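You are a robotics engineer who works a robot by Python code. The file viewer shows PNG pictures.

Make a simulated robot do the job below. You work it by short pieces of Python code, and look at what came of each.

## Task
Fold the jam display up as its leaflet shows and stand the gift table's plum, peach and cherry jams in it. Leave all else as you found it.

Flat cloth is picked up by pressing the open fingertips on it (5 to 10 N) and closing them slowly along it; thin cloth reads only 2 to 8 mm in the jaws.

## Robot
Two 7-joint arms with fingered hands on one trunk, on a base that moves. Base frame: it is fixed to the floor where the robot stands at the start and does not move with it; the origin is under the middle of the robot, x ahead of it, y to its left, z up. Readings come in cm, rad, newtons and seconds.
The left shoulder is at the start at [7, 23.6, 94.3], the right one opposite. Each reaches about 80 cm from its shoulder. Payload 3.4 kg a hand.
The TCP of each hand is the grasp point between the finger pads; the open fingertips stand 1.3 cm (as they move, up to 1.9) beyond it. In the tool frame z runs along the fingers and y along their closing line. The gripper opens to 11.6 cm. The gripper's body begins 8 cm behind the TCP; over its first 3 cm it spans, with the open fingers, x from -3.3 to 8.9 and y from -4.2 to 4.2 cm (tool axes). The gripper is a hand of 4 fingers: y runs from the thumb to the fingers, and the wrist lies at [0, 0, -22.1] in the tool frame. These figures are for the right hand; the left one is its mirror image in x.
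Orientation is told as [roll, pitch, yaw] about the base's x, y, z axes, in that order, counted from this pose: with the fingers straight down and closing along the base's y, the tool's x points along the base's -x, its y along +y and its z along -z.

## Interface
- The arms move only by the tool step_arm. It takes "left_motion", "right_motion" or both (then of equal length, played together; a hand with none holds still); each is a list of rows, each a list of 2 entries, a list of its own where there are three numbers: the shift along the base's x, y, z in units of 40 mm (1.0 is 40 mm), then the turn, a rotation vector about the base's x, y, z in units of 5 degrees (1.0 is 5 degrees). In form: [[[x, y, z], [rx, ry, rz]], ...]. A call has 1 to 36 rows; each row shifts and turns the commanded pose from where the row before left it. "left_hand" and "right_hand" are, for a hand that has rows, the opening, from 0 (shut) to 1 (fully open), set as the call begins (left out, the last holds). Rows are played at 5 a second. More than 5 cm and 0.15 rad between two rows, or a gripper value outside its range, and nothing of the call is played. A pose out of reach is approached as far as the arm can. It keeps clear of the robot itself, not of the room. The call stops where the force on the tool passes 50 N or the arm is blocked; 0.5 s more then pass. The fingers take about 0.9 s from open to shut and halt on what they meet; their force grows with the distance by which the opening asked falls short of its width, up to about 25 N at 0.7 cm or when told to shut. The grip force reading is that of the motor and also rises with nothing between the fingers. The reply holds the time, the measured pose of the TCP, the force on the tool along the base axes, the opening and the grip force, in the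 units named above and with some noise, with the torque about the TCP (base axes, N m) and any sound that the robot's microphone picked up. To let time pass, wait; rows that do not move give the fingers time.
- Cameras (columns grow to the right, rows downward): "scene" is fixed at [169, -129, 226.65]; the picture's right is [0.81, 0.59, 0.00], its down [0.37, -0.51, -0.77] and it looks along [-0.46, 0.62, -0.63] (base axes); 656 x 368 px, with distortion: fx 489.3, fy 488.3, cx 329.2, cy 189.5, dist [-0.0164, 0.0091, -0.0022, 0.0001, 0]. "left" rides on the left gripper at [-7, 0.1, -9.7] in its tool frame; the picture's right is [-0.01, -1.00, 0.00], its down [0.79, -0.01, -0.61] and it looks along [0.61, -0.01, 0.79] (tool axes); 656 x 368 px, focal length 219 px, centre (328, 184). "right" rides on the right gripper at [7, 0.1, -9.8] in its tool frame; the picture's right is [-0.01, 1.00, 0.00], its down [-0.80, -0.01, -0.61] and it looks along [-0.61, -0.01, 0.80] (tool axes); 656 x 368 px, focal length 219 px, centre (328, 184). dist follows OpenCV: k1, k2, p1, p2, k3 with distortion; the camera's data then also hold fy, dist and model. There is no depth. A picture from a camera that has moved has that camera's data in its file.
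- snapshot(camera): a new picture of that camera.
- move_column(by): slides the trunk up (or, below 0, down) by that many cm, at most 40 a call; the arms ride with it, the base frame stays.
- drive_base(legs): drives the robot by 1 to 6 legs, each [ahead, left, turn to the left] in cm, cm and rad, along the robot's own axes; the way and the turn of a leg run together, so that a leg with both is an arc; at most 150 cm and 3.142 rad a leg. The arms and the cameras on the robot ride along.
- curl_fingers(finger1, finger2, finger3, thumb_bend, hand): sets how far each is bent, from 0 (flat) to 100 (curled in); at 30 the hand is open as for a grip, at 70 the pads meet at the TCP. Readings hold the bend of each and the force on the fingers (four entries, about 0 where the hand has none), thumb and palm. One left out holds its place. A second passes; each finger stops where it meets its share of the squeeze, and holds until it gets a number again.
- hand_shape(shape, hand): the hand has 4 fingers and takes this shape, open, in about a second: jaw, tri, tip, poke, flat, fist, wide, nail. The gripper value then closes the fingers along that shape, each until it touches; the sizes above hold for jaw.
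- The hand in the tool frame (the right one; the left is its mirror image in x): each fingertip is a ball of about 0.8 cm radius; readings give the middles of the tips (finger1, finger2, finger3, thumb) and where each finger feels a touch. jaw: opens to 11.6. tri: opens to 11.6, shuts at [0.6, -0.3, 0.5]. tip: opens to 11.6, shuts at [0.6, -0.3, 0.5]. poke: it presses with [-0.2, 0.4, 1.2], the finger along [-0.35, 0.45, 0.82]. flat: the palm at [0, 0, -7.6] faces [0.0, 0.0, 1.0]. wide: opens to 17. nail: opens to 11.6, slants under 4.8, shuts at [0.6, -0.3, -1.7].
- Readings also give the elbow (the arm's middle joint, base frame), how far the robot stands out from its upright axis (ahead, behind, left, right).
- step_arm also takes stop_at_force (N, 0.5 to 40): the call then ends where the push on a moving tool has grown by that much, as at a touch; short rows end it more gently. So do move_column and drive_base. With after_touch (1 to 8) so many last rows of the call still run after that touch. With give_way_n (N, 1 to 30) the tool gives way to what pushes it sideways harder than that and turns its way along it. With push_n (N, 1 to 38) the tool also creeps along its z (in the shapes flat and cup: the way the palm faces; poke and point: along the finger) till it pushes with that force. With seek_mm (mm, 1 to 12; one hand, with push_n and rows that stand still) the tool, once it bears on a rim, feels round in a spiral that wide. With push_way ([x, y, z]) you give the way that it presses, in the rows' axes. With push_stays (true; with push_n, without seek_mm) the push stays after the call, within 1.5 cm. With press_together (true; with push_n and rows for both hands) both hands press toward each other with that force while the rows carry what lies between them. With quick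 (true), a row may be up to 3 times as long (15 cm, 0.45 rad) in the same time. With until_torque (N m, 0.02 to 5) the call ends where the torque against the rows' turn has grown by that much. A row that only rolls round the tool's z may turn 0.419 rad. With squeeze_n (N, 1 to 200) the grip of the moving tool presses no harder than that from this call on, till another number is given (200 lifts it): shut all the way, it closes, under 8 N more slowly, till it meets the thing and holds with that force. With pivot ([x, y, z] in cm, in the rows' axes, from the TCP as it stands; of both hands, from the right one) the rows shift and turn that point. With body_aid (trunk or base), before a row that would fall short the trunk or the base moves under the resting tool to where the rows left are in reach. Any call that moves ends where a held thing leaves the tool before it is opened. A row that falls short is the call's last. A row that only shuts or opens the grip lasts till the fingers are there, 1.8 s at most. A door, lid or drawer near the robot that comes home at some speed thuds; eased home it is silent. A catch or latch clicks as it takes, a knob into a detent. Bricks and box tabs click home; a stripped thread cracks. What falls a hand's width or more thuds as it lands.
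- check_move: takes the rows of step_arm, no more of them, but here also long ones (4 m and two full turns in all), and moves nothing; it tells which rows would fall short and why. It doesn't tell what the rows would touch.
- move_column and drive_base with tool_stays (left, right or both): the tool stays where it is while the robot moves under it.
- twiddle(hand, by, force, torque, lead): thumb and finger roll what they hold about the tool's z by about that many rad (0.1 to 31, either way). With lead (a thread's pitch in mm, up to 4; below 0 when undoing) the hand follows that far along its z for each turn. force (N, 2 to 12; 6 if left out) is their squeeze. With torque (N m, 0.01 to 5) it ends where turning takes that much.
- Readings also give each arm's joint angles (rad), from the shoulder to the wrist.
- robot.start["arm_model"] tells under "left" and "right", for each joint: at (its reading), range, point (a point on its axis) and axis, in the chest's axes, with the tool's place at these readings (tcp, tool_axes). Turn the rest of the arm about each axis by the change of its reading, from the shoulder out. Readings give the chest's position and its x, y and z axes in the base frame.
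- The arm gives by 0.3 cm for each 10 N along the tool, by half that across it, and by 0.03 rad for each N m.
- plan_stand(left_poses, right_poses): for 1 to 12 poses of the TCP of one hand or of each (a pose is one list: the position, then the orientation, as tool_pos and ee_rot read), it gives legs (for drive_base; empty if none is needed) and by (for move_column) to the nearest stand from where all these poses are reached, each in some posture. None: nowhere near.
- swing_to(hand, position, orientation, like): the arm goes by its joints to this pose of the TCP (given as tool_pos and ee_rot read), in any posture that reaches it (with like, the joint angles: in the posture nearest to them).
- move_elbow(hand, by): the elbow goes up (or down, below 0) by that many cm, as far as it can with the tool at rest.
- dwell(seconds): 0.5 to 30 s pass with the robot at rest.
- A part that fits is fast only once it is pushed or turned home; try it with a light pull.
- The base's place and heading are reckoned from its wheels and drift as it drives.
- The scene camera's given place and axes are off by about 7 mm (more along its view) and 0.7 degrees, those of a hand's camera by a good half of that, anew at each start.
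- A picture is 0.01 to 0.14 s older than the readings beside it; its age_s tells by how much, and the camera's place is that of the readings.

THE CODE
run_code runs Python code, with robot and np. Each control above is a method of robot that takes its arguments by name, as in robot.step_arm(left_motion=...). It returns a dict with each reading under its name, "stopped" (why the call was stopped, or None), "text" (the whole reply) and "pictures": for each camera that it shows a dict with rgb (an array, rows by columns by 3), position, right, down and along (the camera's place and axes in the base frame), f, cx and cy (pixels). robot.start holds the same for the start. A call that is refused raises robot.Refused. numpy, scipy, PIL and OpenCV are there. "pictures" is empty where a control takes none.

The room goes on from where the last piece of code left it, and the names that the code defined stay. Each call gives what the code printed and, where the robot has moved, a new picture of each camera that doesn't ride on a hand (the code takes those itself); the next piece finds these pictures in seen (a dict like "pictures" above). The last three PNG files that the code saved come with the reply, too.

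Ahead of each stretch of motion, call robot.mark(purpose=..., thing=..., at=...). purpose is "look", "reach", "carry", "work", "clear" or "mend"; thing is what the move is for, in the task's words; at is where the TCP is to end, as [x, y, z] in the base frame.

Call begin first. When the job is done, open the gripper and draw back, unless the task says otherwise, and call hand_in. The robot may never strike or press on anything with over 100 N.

Request:
begin()

```text
The code runs in /workdir/runs/start0.
t: 0.0
left_tool_pos: [43.79, 14.46, 94.65]
left_ee_rot: [0.001, 0.0, -0.001]
left_ft_force: [-0.3, 0.5, -0.4]
left_torque: [-0.01, 0.01, 0.04]
left_width: 11.61
left_finger_force: 0.0
left_shape: jaw
left_bend: [30.0, 30.0, 30.0, 30.0]
left_finger forces: [0.1, 0.0, 0.0, 0.1, 0.0, 0.0]
left_fingertips: [[-1.88, 6.62, 0.46], [1.95, 6.65, 0.5], [1.94, -6.5, 0.55], [-1.91, -6.58, 0.49]]
left_joint angles: [1.916, 0.634, -1.3, 1.634, -1.234, 2.011, -0.457]
left_elbow: [28.9, 37.59, 103.0]
right_tool_pos: [47.95, -29.85, 98.12]
right_ee_rot: [0.001, -0.001, 0.0]
right_ft_force: [-0.5, 0.7, -1.3]
right_torque: [-0.01, -0.01, 0.02]
right_width: 11.6
right_finger_force: 0.1
right_shape: jaw
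right_bend: [30.0, 30.0, 30.0, 30.0]
right_finger forces: [0.0, 0.0, 0.0, 0.0, 0.0, 0.0]
right_fingertips: [[1.84, 6.57, 0.48], [-1.91, 6.59, 0.52], [-1.89, -6.57, 0.51], [1.85, -6.57, 0.52]]
right_joint angles: [2.231, 0.831, -1.705, 1.34, -1.206, 2.011, 2.133]
right_elbow: [23.42, -42.0, 106.71]
trunk travel left (down, up): [-45.0, 49.0]
robot x, y, heading: [-0.51, -0.03, 0.001]
stands out: [53.2, 26.3, 44.7, 48.5]
chest position: [0.18, -0.03, 94.19]
chest axes: [[1.0, 0.0, -0.0028], [0.0, 1.0, 0.0004], [0.0028, -0.0004, 1.0]]
at 0 s; pictures: scene
```

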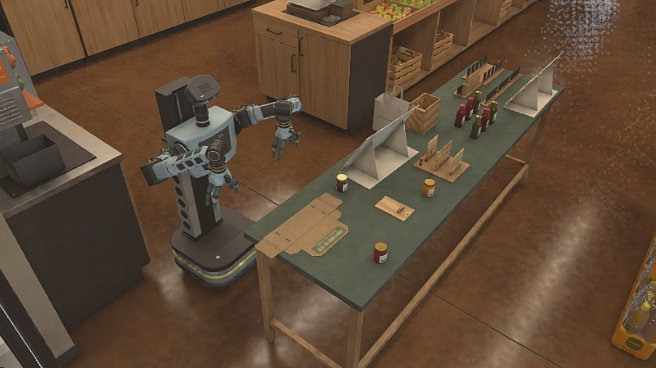

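```python
from PIL import Image
import json
print(robot.start.keys())
s=robot.start['pictures']['scene']
print({k:v for k,v in s.items() if k!='rgb'})
def up(rgb,box,k,name):
    im=Image.fromarray(rgb).crop(box); im=im.resize((im.width*k,im.height*k),Image.LANCZOS); im.save(name)
up(s['rgb'],(230,40,580,320),4,'a.png')
L=robot.snapshot(camera='left'); R=robot.snapshot(camera='right')
print(L.keys())
print(L['text'])
up(L['pictures']['left']['rgb'],(0,0,656,368),2,'l.png')
up(R['pictures']['right']['rgb'],(0,0,656,368),2,'r.png')
print(robot.start['arm_model'])
```

```text
dict_keys(['stopped', 'text', 't', 'left_tool_pos', 'left_ee_rot', 'left_ft_force', 'left_torque', 'left_width', 'left_finger_force', 'left_shape', 'left_bend', 'left_finger forces', 'left_fingertips', 'left_joint angles', 'left_elbow', 'right_tool_pos', 'right_ee_rot', 'right_ft_force', 'right_torque', 'right_width', 'right_finger_force', 'right_shape', 'right_bend', 'right_finger forces', 'right_fingertips', 'right_joint angles', 'right_elbow', 'trunk travel left (down, up)', 'robot x, y, heading', 'stands out', 'chest position', 'chest axes', 'pictures', 'arm_model'])
{'position': array([ 169.  , -129.  ,  226.65]), 'right': array([0.8079, 0.5893, 0.    ]), 'down': array([ 0.3738, -0.5125, -0.7731]), 'along': array([-0.4556,  0.6246, -0.6343]), 'f': 489.3, 'cx': 329.2, 'cy': 189.5, 'fy': 488.3, 'dist': array([-0.0164,  0.0091, -0.0022,  0.0001,  0.    ]), 'model': 'radial', 'age_s': 0.024}
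dict_keys(['stopped', 'text', 'taken', 'pictures'])
taken
{'left': {'at': [1.91672, 0.63408, -1.30062, 1.63293, -1.2343, 2.01044, -0.4571], 'range': [[-1.15192, 2.96706], [-0.40143, 2.56563], [-2.56563, 2.56563], [0.03491, 2.51327], [-2.86234, 2.86234], [-2.00713, 2.00713], [-3.00197, 3.00197]], 'point': [[6.73, 16.96, 0.02], [6.73, 23.65, 0.02], [12.94, 28.51, 2.28], [28.71, 37.63, 8.82], [34.82, 31.31, 13.85], [43.03, 14.56, 22.69], [43.05, 14.56, 17.19]], 'axis': [[0.0, -1.0, 0.0004], [-0.3418, 0.0004, 0.9398], [-0.7571, -0.5926, -0.2751], [0.478, -0.2154, -0.8515], [-0.3976, 0.8114, -0.4284], [0.8971, 0.4418, 0.0042], [-0.0051, 0.0008, 1.0]], 'slides': [False, False, False, False, False, False, False], 'tcp': [43.14, 14.54, 0.55], 'tool_axes': [[-1.0, -0.0004, -0.0051], [-0.0004, 1.0, -0.0008], [0.0051, -0.0008, -1.0]]}, 'right': {'at': [2.23001, 0.83025, -1.70484, 1.34041, -1.2062, 2.01132, 2.13244], 'range': [[-1.15192, 2.96706], [-0.40143, 2.56563], [-2.56563, 2.56563], [0.03491, 2.51327], [-2.86234, 2.86234], [-2.00713, 2.00713], [-3.00197, 3.00197]], 'point': [[6.73, -16.88, 0.04], [6.73, -23.57, 0.04], [11.1, -29.62, 3.44], [23.17, -41.83, 12.38], [31.64, -39.64, 17.48], [47.39, -29.68, 26.35], [47.42, -29.69, 20.85]], 'axis': [[0.0, -1.0, 0.0004], [0.6148, -0.0003, -0.7887], [0.5321, -0.7379, 0.4151], [-0.5315, 0.0906, 0.8422], [0.7632, 0.4826, 0.4297], [-0.5329, 0.8462, -0.0039], [0.0051, -0.0014, -1.0]], 'slides': [False, False, False, False, False, False, False], 'tcp': [47.5, -29.71, 4.21], 'tool_axes': [[-1.0, -0.0004, -0.0051], [-0.0004, 1.0, -0.0014], [0.0051, -0.0014, -1.0]]}}
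at 0 s; pictures: a.png, l.png, r.png
```

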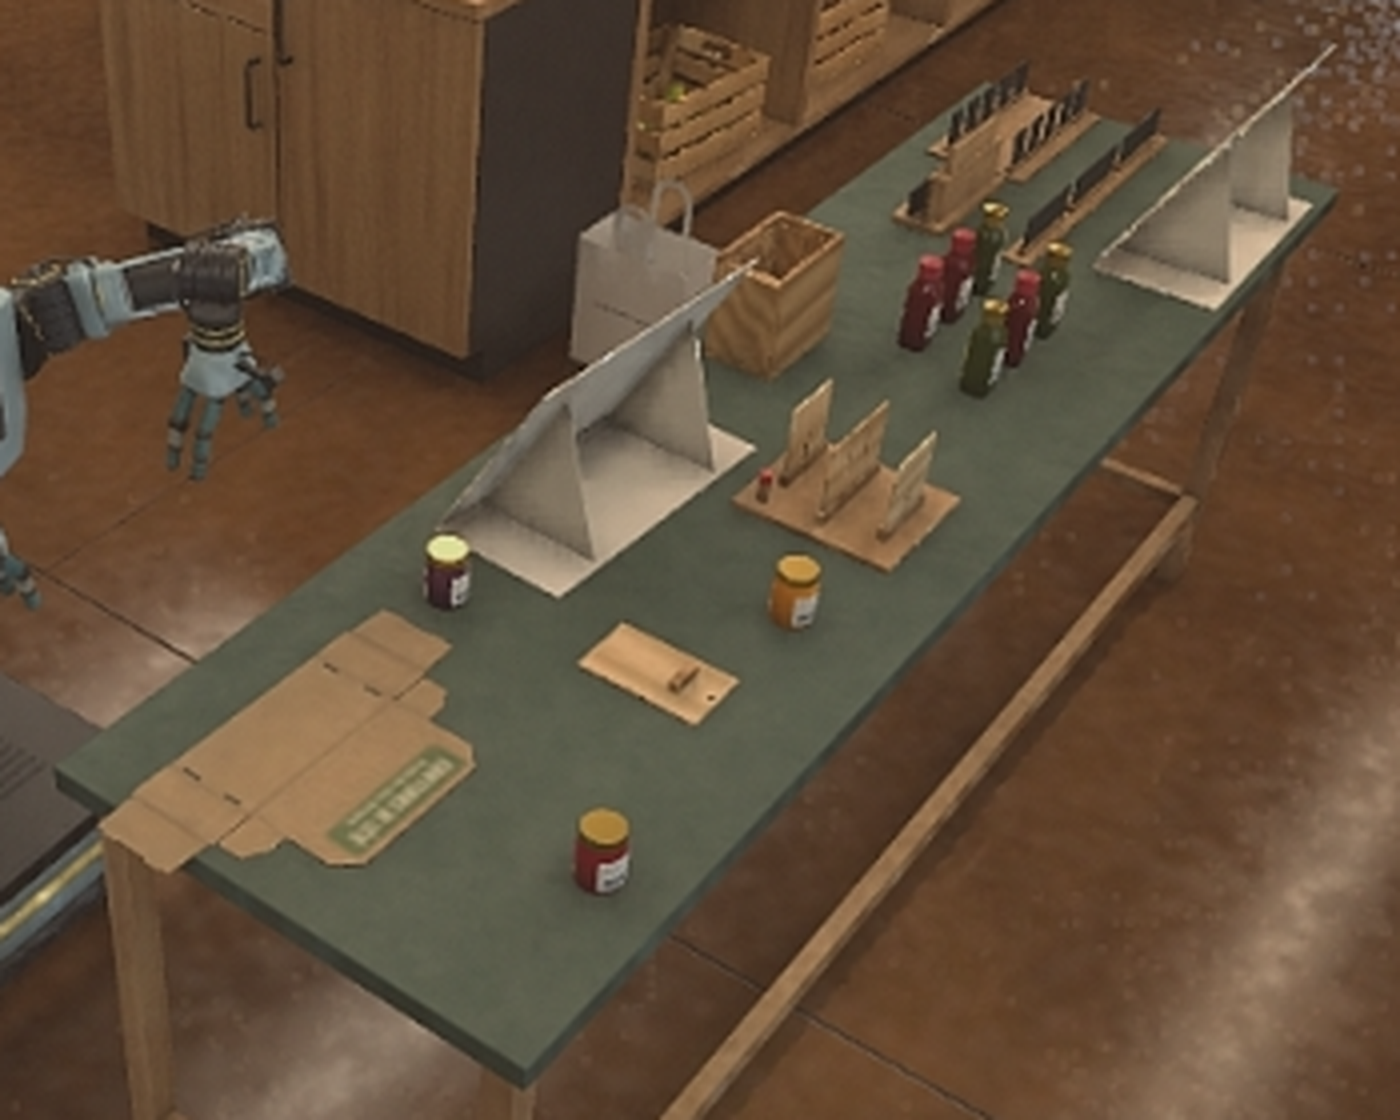

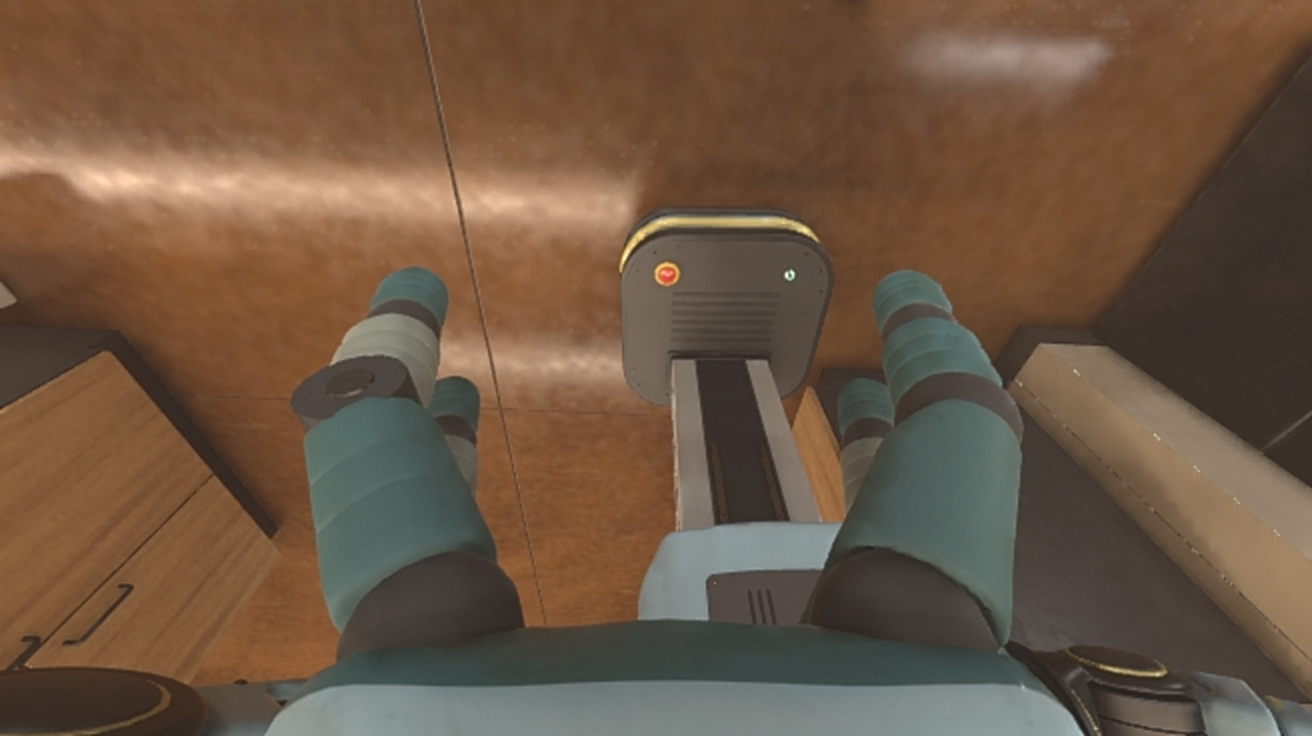

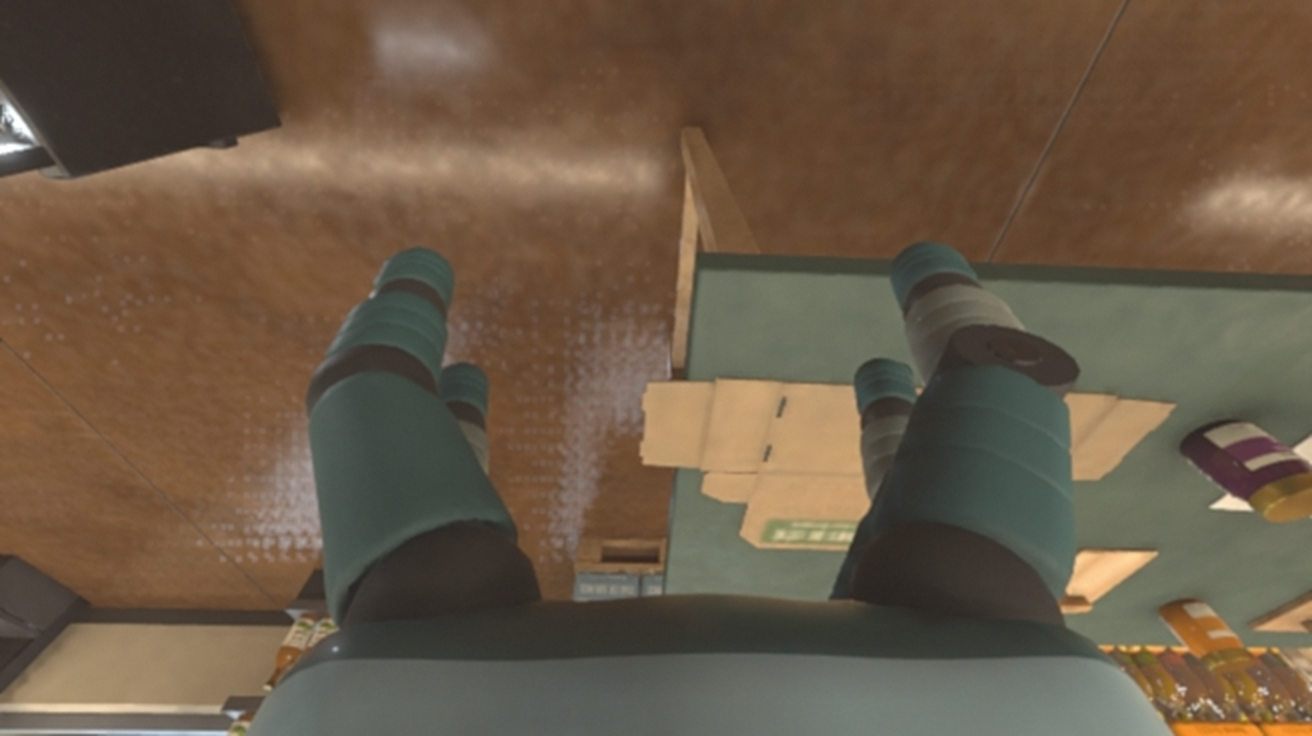

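```python
import cv2
from scipy.spatial.transform import Rotation as Rot
def ray(c,u,v):
    fy=c.get('fy',c['f'])
    if 'dist' in c:
        K=np.array([[c['f'],0,c['cx']],[0,fy,c['cy']],[0,0,1]])
        x,y=cv2.undistortPoints(np.array([[[u,v]]],float),K,np.array(c['dist'],float))[0,0]
    else: x,y=(u-c['cx'])/c['f'],(v-c['cy'])/fy
    d=x*np.array(c['right'])+y*np.array(c['down'])+np.array(c['along'])
    return np.array(c['position'],float),d/np.linalg.norm(d)
def onz(c,u,v,z):
    o,d=ray(c,u,v); return o+d*(z-o[2])/d[2]
def tri(*obs):
    A=np.zeros((3,3));b=np.zeros(3);rs=[]
    for c,u,v in obs:
        o,d=ray(c,u,v);M=np.eye(3)-np.outer(d,d);A+=M;b+=M@o;rs.append((o,M))
    p=np.linalg.solve(A,b)
    return p.round(2),[round(float(np.linalg.norm(M@(p-o))),2) for o,M in rs]
def proj(c,P):
    q=np.array(P,float)-c['position'];x=q@c['right']/(q@c['along']);y=q@c['down']/(q@c['along'])
    if 'dist' in c:
        k1,k2,p1,p2,k3=c['dist'];r2=x*x+y*y;f=1+k1*r2+k2*r2*r2
        x,y=x*f+2*p1*x*y+p2*(r2+2*x*x),y*f+p1*(r2+2*y*y)+2*p2*x*y
    return np.array([c['cx']+c['f']*x,c['cy']+c.get('fy',c['f'])*y])
r0=R['pictures']['right']; print({k:v for k,v in r0.items() if k!='rgb'})
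def S(x,y): return (s,230+(x+.5)/4-.5,40+(y+.5)/4-.5)
def RR(x,y): return (r0,(x+.5)/2-.5,(y+.5)/2-.5)
print('corner',tri(S(57,768),RR(697,268)))
print('slot',tri(S(192,773),RR(782,407)))
print('slot',tri(S(232,799),RR(768,454)))
print('blank',tri(S(386,611),RR(1175,405)))
print('blank',tri(S(103,826),RR(645,383)))
print('wood',tri(S(622,624),RR(1157,551)))
# average several scene frames
fr=[robot.snapshot(camera='scene')['pictures']['scene']['rgb'].astype(float) for i in range(8)]
av=np.mean(fr,0).astype(np.uint8)
up(av,(245,170,405,275),9,'a.png')
fr=[robot.snapshot(camera='right')['pictures']['right']['rgb'].astype(float) for i in range(4)]
up(np.mean(fr,0).astype(np.uint8),(310,170,656,340),4,'r.png')
```

```text
{'position': array([ 41.06, -29.69, 107.94]), 'right': array([ 0.0087,  1.    , -0.0011]), 'down': array([ 0.7945, -0.0063,  0.6072]), 'along': array([ 0.6071, -0.0061, -0.7946]), 'f': 218.8, 'cx': 328.0, 'cy': 184.0, 'age_s': 0.039}
corner (array([ 52.37, -28.52,  81.39]), [1.48, 1.48])
slot (array([ 64.23, -21.07,  81.82]), [1.2, 1.2])
slot (array([ 69.94, -21.32,  81.58]), [1.24, 1.24])
blank (array([64.94, 11.29, 81.83]), [0.17, 0.17])
blank (array([ 62.  , -31.99,  81.28]), [1.36, 1.36])
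wood (array([87.85, 26.17, 81.07]), [0.15, 0.15])
at 0 s; pictures: a.png, r.png
```

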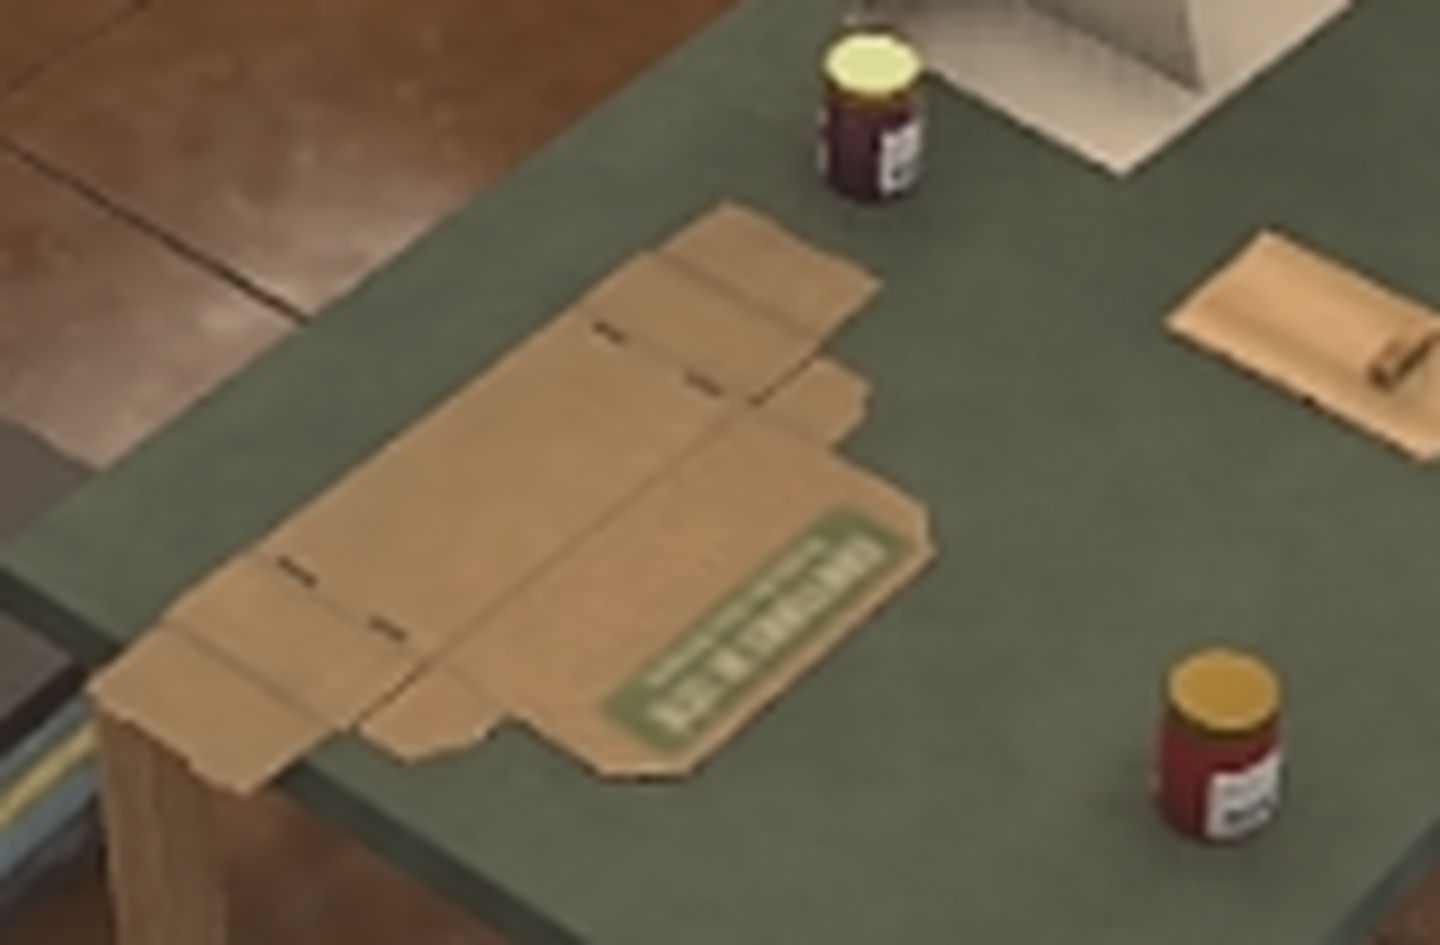

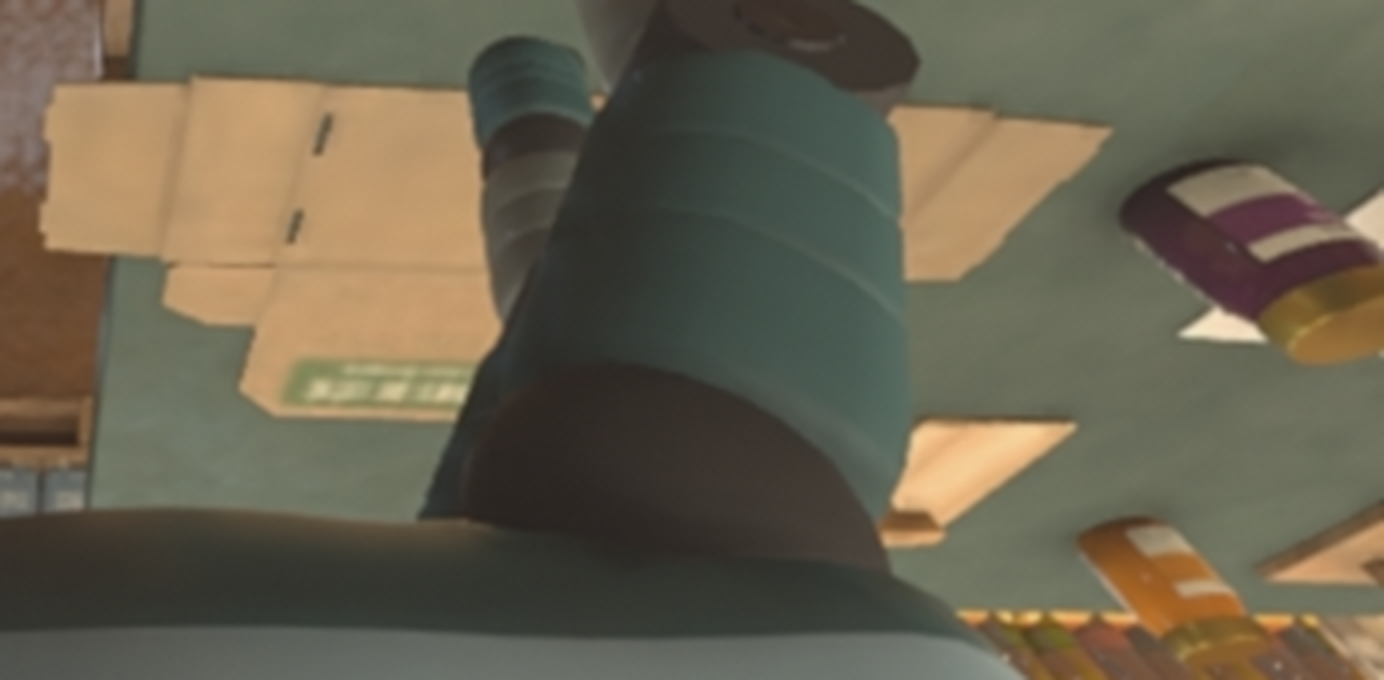

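```python
Z=81
for n,p in dict(tc=(57,768),tc2=(526,1073),tc3=(1337,190),e1=(438,528),e2=(559,596),e3=(756,448),plum=(447,597),peach=(795,617),cherry=(602,878),w1=(622,624),w2=(579,663),w3=(697,724),w4=(739,682)).items():
    print(n,onz(*S(*p),Z).round(1))
def S9(x,y): return (s,245+(x+.5)/9-.5,170+(y+.5)/9-.5)
for n,p in dict(a=(88,688),b=(165,620),c=(240,795),d=(345,728),e=(410,760),f=(505,715),g=(600,772),h=(690,775),i=(935,550),j=(925,510),k=(835,450),l=(870,385),m=(820,355),n=(882,285),o=(730,200),p=(650,250),s1=(297,572),s2=(388,628),s3=(610,330),s4=(703,383),hb1=(420,668),hb2=(750,405)).items():
    print(n,onz(*S9(*p),Z).round(1))
# easel top: corner heights
for x in (70,72,74,76,78):
    o,d=ray(*S(548,398)); print((o+d*(x-o[0])/d[0]).round(1), end=' ')
    o,d=ray(*S(760,260)); print((o+d*(x-o[0])/d[0]).round(1))
up(av,(330,90,480,210),9,'a.png')
```

```text
tc [ 51.8 -29.8  81. ]
tc2 [113.7 -33.6  81. ]
tc3 [124.1 184.2  81. ]
e1 [60.1 28.5 81. ]
e2 [79.3 26.1 81. ]
e3 [83.6 66.8 81. ]
plum [68.7 18.2 81. ]
peach [103.5  38.9  81. ]
cherry [106.8  -9.1  81. ]
w1 [87.9 26.  81. ]
w2 [87.5 17.3 81. ]
w3 [103.3  16.3  81. ]
w4 [103.7  25.1  81. ]
a [ 61.2 -33.4  81. ]
b [ 61.  -28.1  81. ]
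c [ 71.1 -34.3  81. ]
d [ 72.3 -28.4  81. ]
e [ 75.9 -28.2  81. ]
f [ 77.6 -23.5  81. ]
g [ 83.3 -23.8  81. ]
h [ 86.6 -21.5  81. ]
i [87.3 -3.1 81. ]
j [85.4 -1.1 81. ]
k [79.5 -0.2 81. ]
l [78.1  4.6 81. ]
m [74.8  5.  81. ]
n [74.3 11.2 81. ]
o [64.  12.1 81. ]
p [63.1  6.4 81. ]
s1 [ 63.9 -22.   81. ]
s2 [ 69.8 -22.4  81. ]
s3 [65.3  0.3 81. ]
s4 [71.4 -0.1 81. ]
hb1 [ 72.6 -23.5  81. ]
hb2 [74.2 -0.  81. ]
[70.  36.4 99.7] [70.  90.4 93.3]
[ 72.   33.1 102.2] [72.  85.9 96. ]
[ 74.   29.8 104.8] [74.  81.5 98.7]
[ 76.   26.4 107.4] [ 76.   77.1 101.4]
[ 78.   23.1 109.9] [ 78.   72.6 104.1]
at 0 s; pictures: a.png
```

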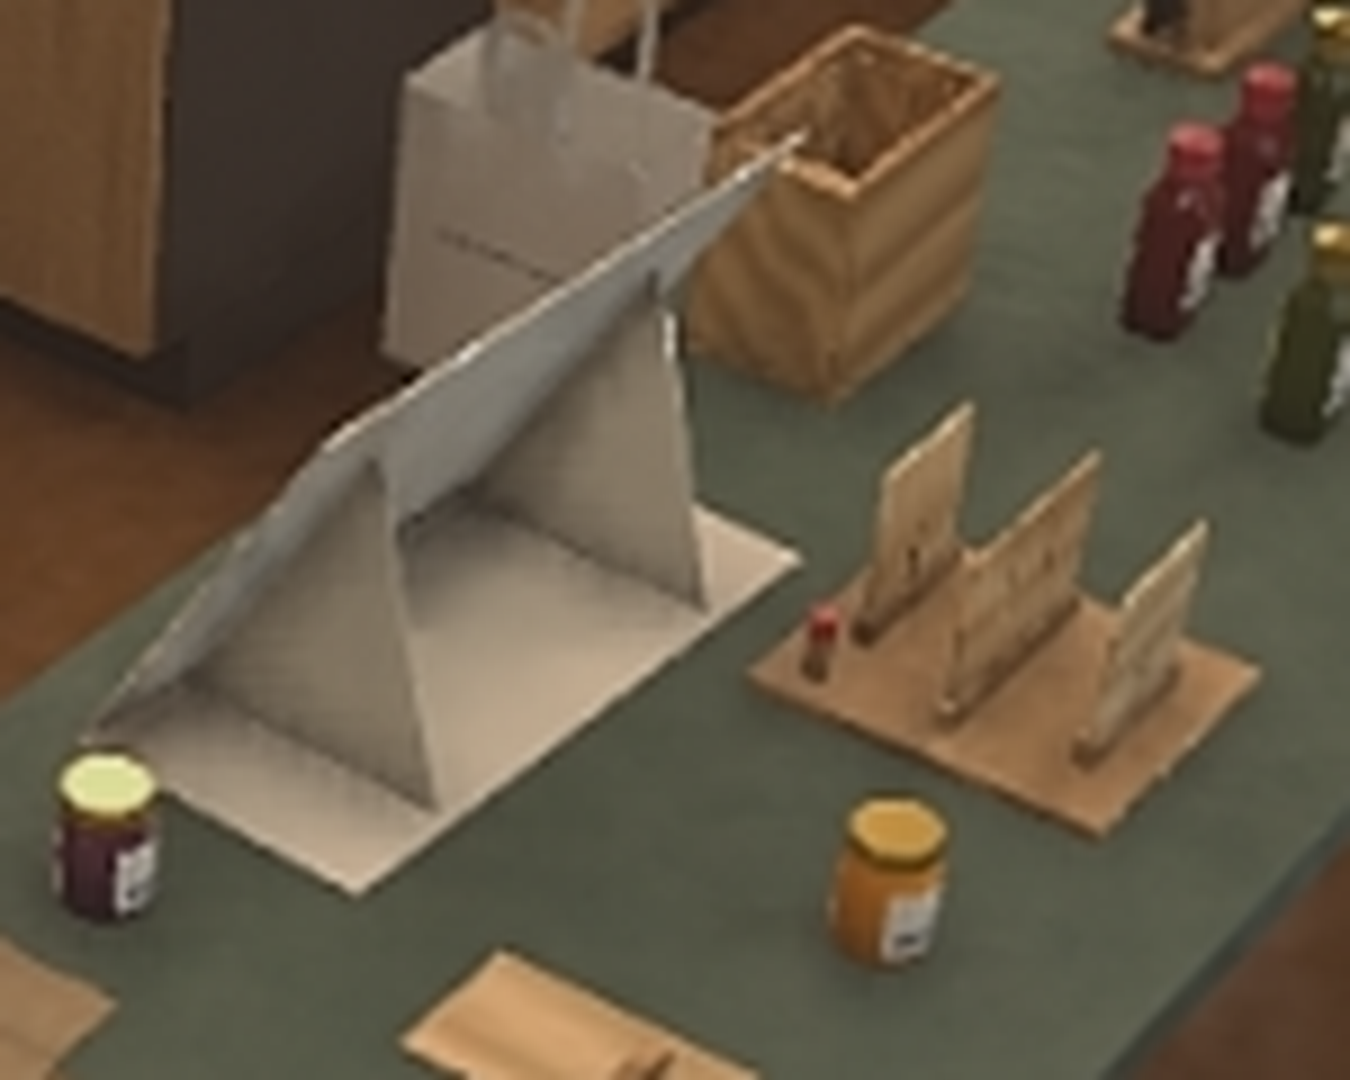

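```python
R0=np.diag([-1.,1,-1])
def Rm(rpy): return Rot.from_euler('xyz',rpy).as_matrix()@R0
def rpy(M): return Rot.from_matrix(M@R0.T).as_euler('xyz')
def D(*a): return Rm(np.radians(a))
st=robot.start
last=dict(st)
cmd={h:(np.array(st[h+'_tool_pos']),Rm(st[h+'_ee_rot'])) for h in('left','right')}
def meas(h): return np.array(last[h+'_tool_pos']),Rm(last[h+'_ee_rot'])
def sync(h): cmd[h]=meas(h)
def seg_n(a,b,dl=4.0,da=0.13):
    return max(1,int(np.ceil(max(np.linalg.norm(b[0]-a[0])/dl,Rot.from_matrix(b[1]@a[1].T).magnitude()/da)-1e-6)))
def interp(a,b,n):
    rv=Rot.from_matrix(b[1]@a[1].T).as_rotvec()
    return [(a[0]+(b[0]-a[0])*k/n,Rot.from_rotvec(rv*k/n).as_matrix()@a[1]) for k in range(1,n+1)]
def poses(h,wps,dl=4.0,da=0.13,start=None):
    a=start or cmd[h];out=[]
    for w in wps:
        b=(np.array(w[0],float),a[1] if w[1] is None else w[1])
        n=w[2] if len(w)>2 else seg_n(a,b,dl,da)
        out+=interp(a,b,n);a=b
    return out
def torows(a,ps):
    rows=[]
    for b in ps:
        rows.append([((b[0]-a[0])/4).tolist(),(np.degrees(Rot.from_matrix(b[1]@a[1].T).as_rotvec())/5).tolist()]);a=b
    return rows
def show(r,hs=('left','right')):
    print('t',r['t'],'stopped',r['stopped'], {k:r[k] for k in r if 'sound' in k or 'heard' in k})
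    for h in hs:
        print(h,r[h+'_tool_pos'],np.degrees(r[h+'_ee_rot']).round(1),'F',r[h+'_ft_force'],'w',r[h+'_width'],'gf',r[h+'_finger_force'],'ff',r[h+'_finger forces'],'q',r[h+'_joint angles'],'el',r[h+'_elbow'])
def upd(r):
    last.update({k:v for k,v in r.items()}); return r
def play(P,grip={},**kw):
    n=max(len(p) for p in P.values());args={}
    for h,p in P.items():
        p=p+[p[-1]]*(n-len(p));P[h]=p
        args[h+'_motion']=torows(cmd[h],p)
    for h,g in grip.items(): args[h+'_hand']=g
    r=upd(robot.step_arm(**args,**kw))
    for h,p in P.items():
        if r['stopped'] or any(k in kw for k in('push_n','give_way_n')): sync(h)
        else: cmd[h]=p[-1]
    show(r,P.keys());return r
def go(h,wps,g=None,dl=4.0,da=0.13,**kw):
    return play({h:poses(h,wps,dl,da)},{} if g is None else {h:g},**kw)
def chk(h,wps,dl=4.0,da=0.13):
    r=robot.check_move(**{h+'_motion':torows(cmd[h],poses(h,wps,dl,da))});print(r['text']);return r
def snap(cam,name=None,k=2,box=None,n=1):
    cs=[robot.snapshot(camera=cam)['pictures'][cam] for i in range(n)]
    c=dict(cs[-1]);c['rgb']=np.mean([x['rgb'].astype(float) for x in cs],0).round().astype(np.uint8)
    for key in('position','right','down','along'): c[key]=np.mean([x[key] for x in cs],0)
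    if name: up(c['rgb'],box or (0,0,656,368),k,name)
    return c
r=chk('left',[([54,48,99],D(0,-85,-5))])
print(r.keys())
```

```text
every row is in reach
left fingertips at the last pose, as now bent (base frame): [[55.0, 54.6, 100.8], [54.7, 54.6, 97.0], [53.5, 41.4, 97.1], [53.8, 41.4, 100.9]]
dict_keys(['stopped', 'text', 'every row is in reach', 'left fingertips at the last pose, as now bent (base frame)', 'pictures'])
at 0 s; pictures: scene
```

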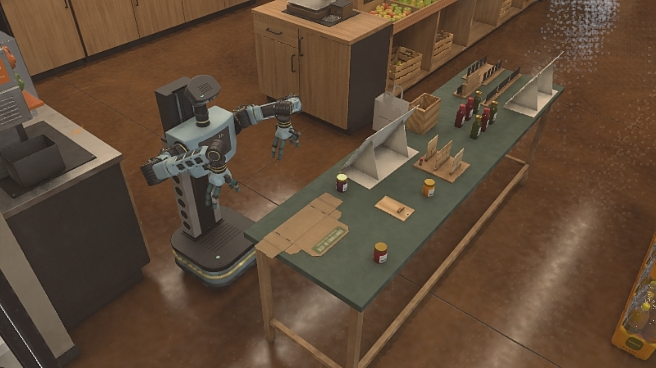

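```python
robot.mark(purpose='look',thing='leaflet',at=[54,48,99])
r=go('left',[([54,48,99],D(0,-85,-5))])
print(r['text'])
l1=snap('left','l.png',2,n=4)
```

```text
t 3.6 stopped None {}
left [53.83, 48.13, 98.8] [ -2.2 -84.7  -2.9] F [-0.9, 0.3, -0.3] w 11.61 gf 0.1 ff [0.1, 0.1, 0.0, 0.0, 0.0, 0.1] q [1.84, 1.857, -1.574, 1.972, -1.628, 0.353, -1.482] el [2.36, 50.86, 93.27]
t: 3.6
left_tool_pos: [53.83, 48.13, 98.8]
left_ee_rot: [-0.039, -1.479, -0.051]
left_ft_force: [-0.9, 0.3, -0.3]
left_torque: [0.02, 0.0, 0.02]
left_width: 11.61
left_finger_force: 0.1
left_shape: jaw
left_bend: [30.0, 30.0, 30.0, 30.0]
left_finger forces: [0.1, 0.1, 0.0, 0.0, 0.0, 0.1]
left_fingertips: [[-1.88, 6.62, 0.46], [1.95, 6.65, 0.5], [1.94, -6.5, 0.55], [-1.91, -6.58, 0.49]]
left_joint angles: [1.84, 1.857, -1.574, 1.972, -1.628, 0.353, -1.482]
left_elbow: [2.36, 50.86, 93.27]
right_tool_pos: [48.01, -29.77, 98.21]
right_ee_rot: [-0.001, 0.001, 0.0]
right_ft_force: [-0.3, 0.2, 0.3]
right_torque: [-0.01, -0.01, 0.01]
right_width: 11.6
right_finger_force: 0.2
right_shape: jaw
right_bend: [30.0, 30.0, 30.0, 30.0]
right_finger forces: [0.1, 0.1, 0.1, 0.0, 0.1, 0.0]
right_fingertips: [[1.84, 6.57, 0.48], [-1.91, 6.59, 0.52], [-1.89, -6.57, 0.51], [1.85, -6.57, 0.52]]
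right_joint angles: [2.229, 0.827, -1.705, 1.335, -1.206, 2.012, 2.129]
right_elbow: [23.22, -41.86, 106.69]
left joints allow a turn about the tool's z of: [1.396, -4.363]
trunk travel left (down, up): [-45.0, 49.0]
robot x, y, heading: [-0.51, -0.03, 0.001]
stands out: [56.0, 26.3, 56.9, 48.3]
chest position: [0.2, 0.07, 94.32]
chest axes: [[1.0, 0.0, -0.002], [0.0, 1.0, -0.0006], [0.002, 0.0006, 1.0]]
at 4 s; pictures: scene, l.png
```

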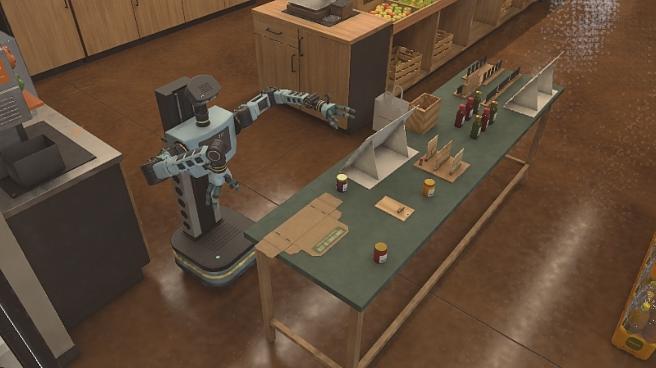

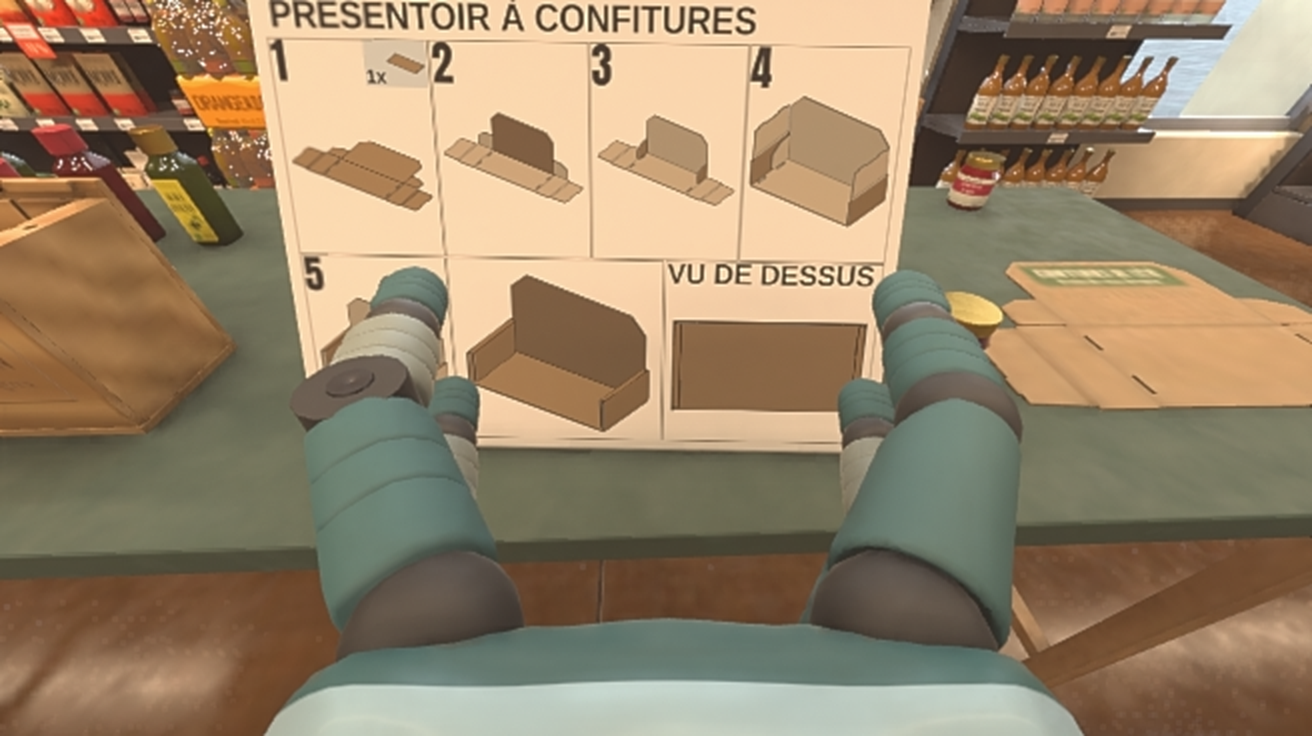

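```python
l1=snap('left',n=8)
up(l1['rgb'],(135,15,300,130),9,'a.png')
up(l1['rgb'],(290,15,460,130),9,'b.png')
up(l1['rgb'],(145,120,450,230),5,'c.png')
```

```text
at 4 s; pictures: a.png, b.png, c.png
```

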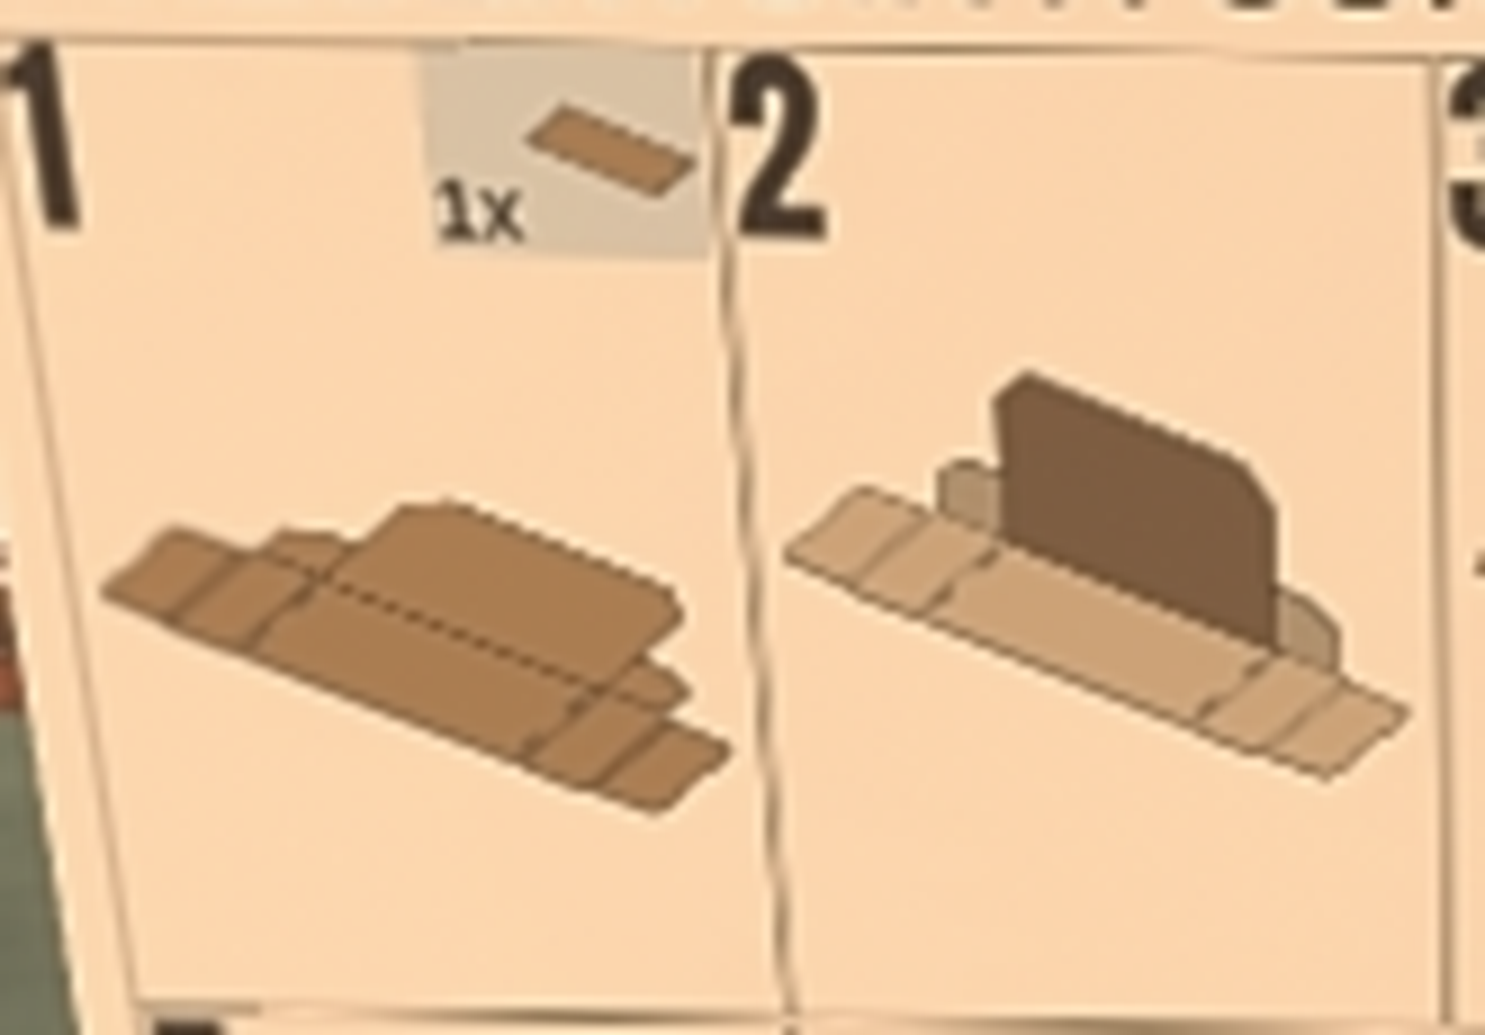

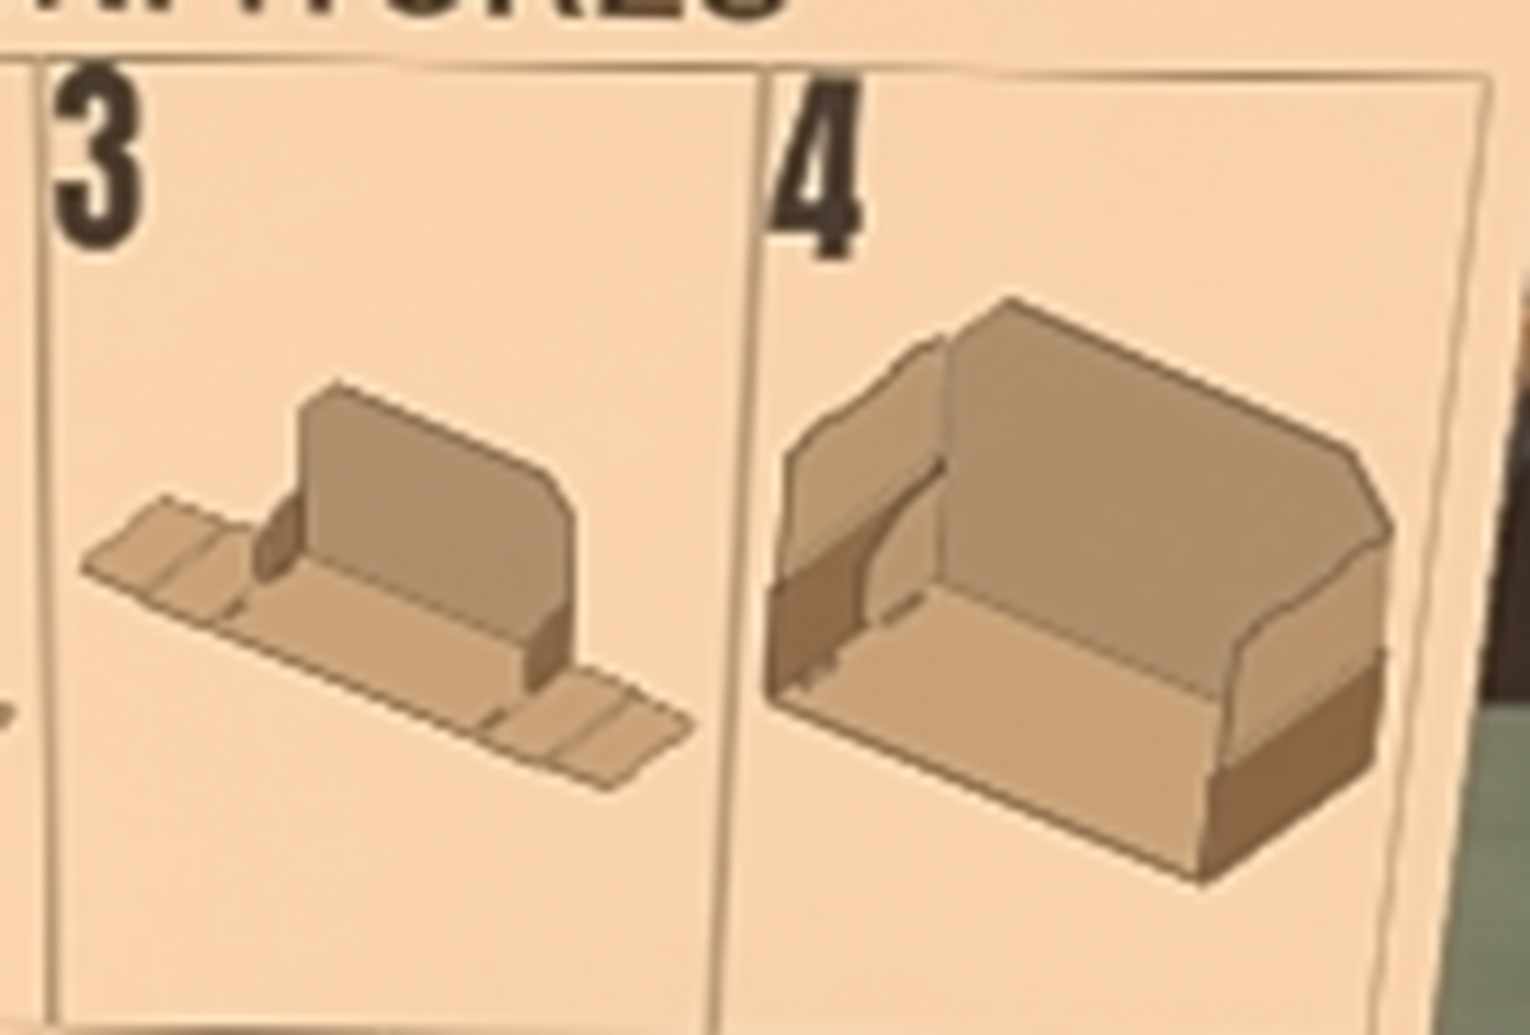

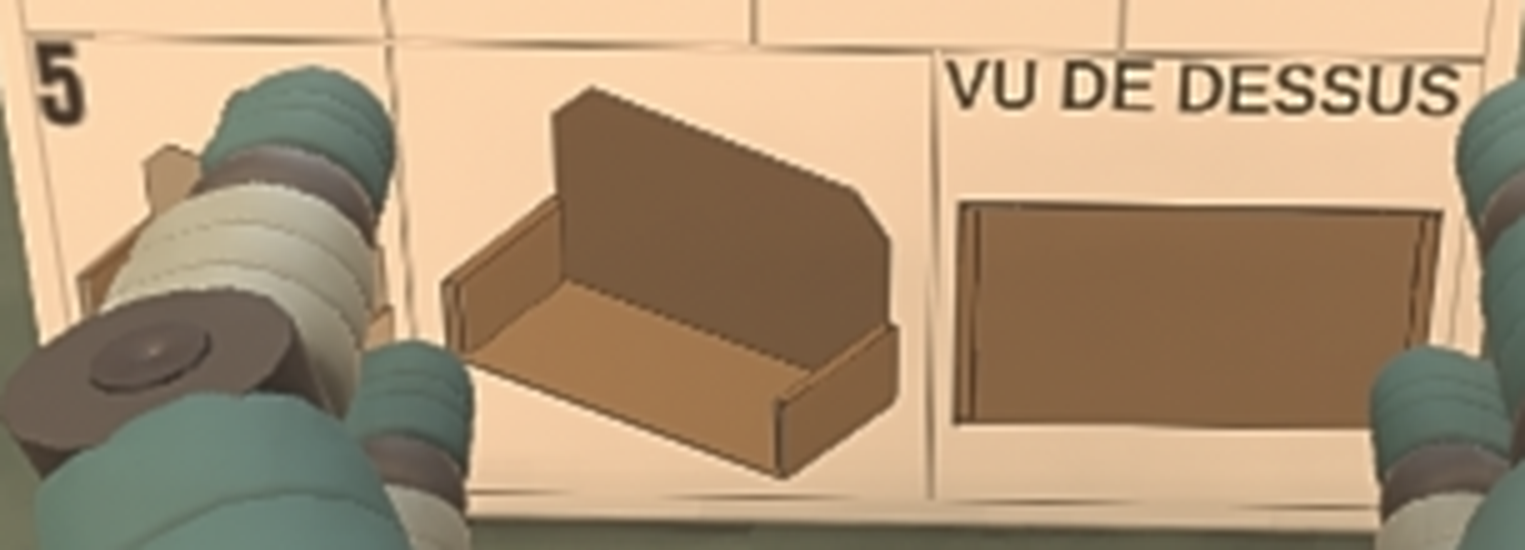

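```python
up(l1['rgb'],(460,65,656,215),7,'a.png')
l0=L['pictures']['left']
def L0(x,y): return (l0,(x+.5)/2-.5,(y+.5)/2-.5)
for z in (10,20):
  print(z,[onz(*L0(*p),z).round(1) for p in [(725,208),(620,290),(833,290)]])
print('leg',onz(s,272,341,0).round(1),onz(s,266,338,0).round(1),onz(s,276,338,0).round(1),onz(*RR(693,127),0).round(1))
print('col',[onz(*L0(*p),25).round(1) for p in [(675,358),(768,358)]])
sc=snap('scene',n=6)
up(sc['rgb'],(130,60,400,368),4,'b.png')
```

```text
10 [array([21.5, -0.4, 10. ]), array([ 2.1, 22.7, 10. ]), array([  2.5, -28.2,  10. ])]
20 [array([24.6,  1.2, 20. ]), array([ 7.3, 21.8, 20. ]), array([  7.6, -23.7,  20. ])]
leg [ 56.6 -26.5   0. ] [ 52.8 -27.    0. ] [ 57.1 -23.8   0. ] [ 57.2 -22.    0. ]
col [array([-6.9,  9.7, 25. ]), array([ -6.8, -11.1,  25. ])]
at 4 s; pictures: a.png, b.png
```

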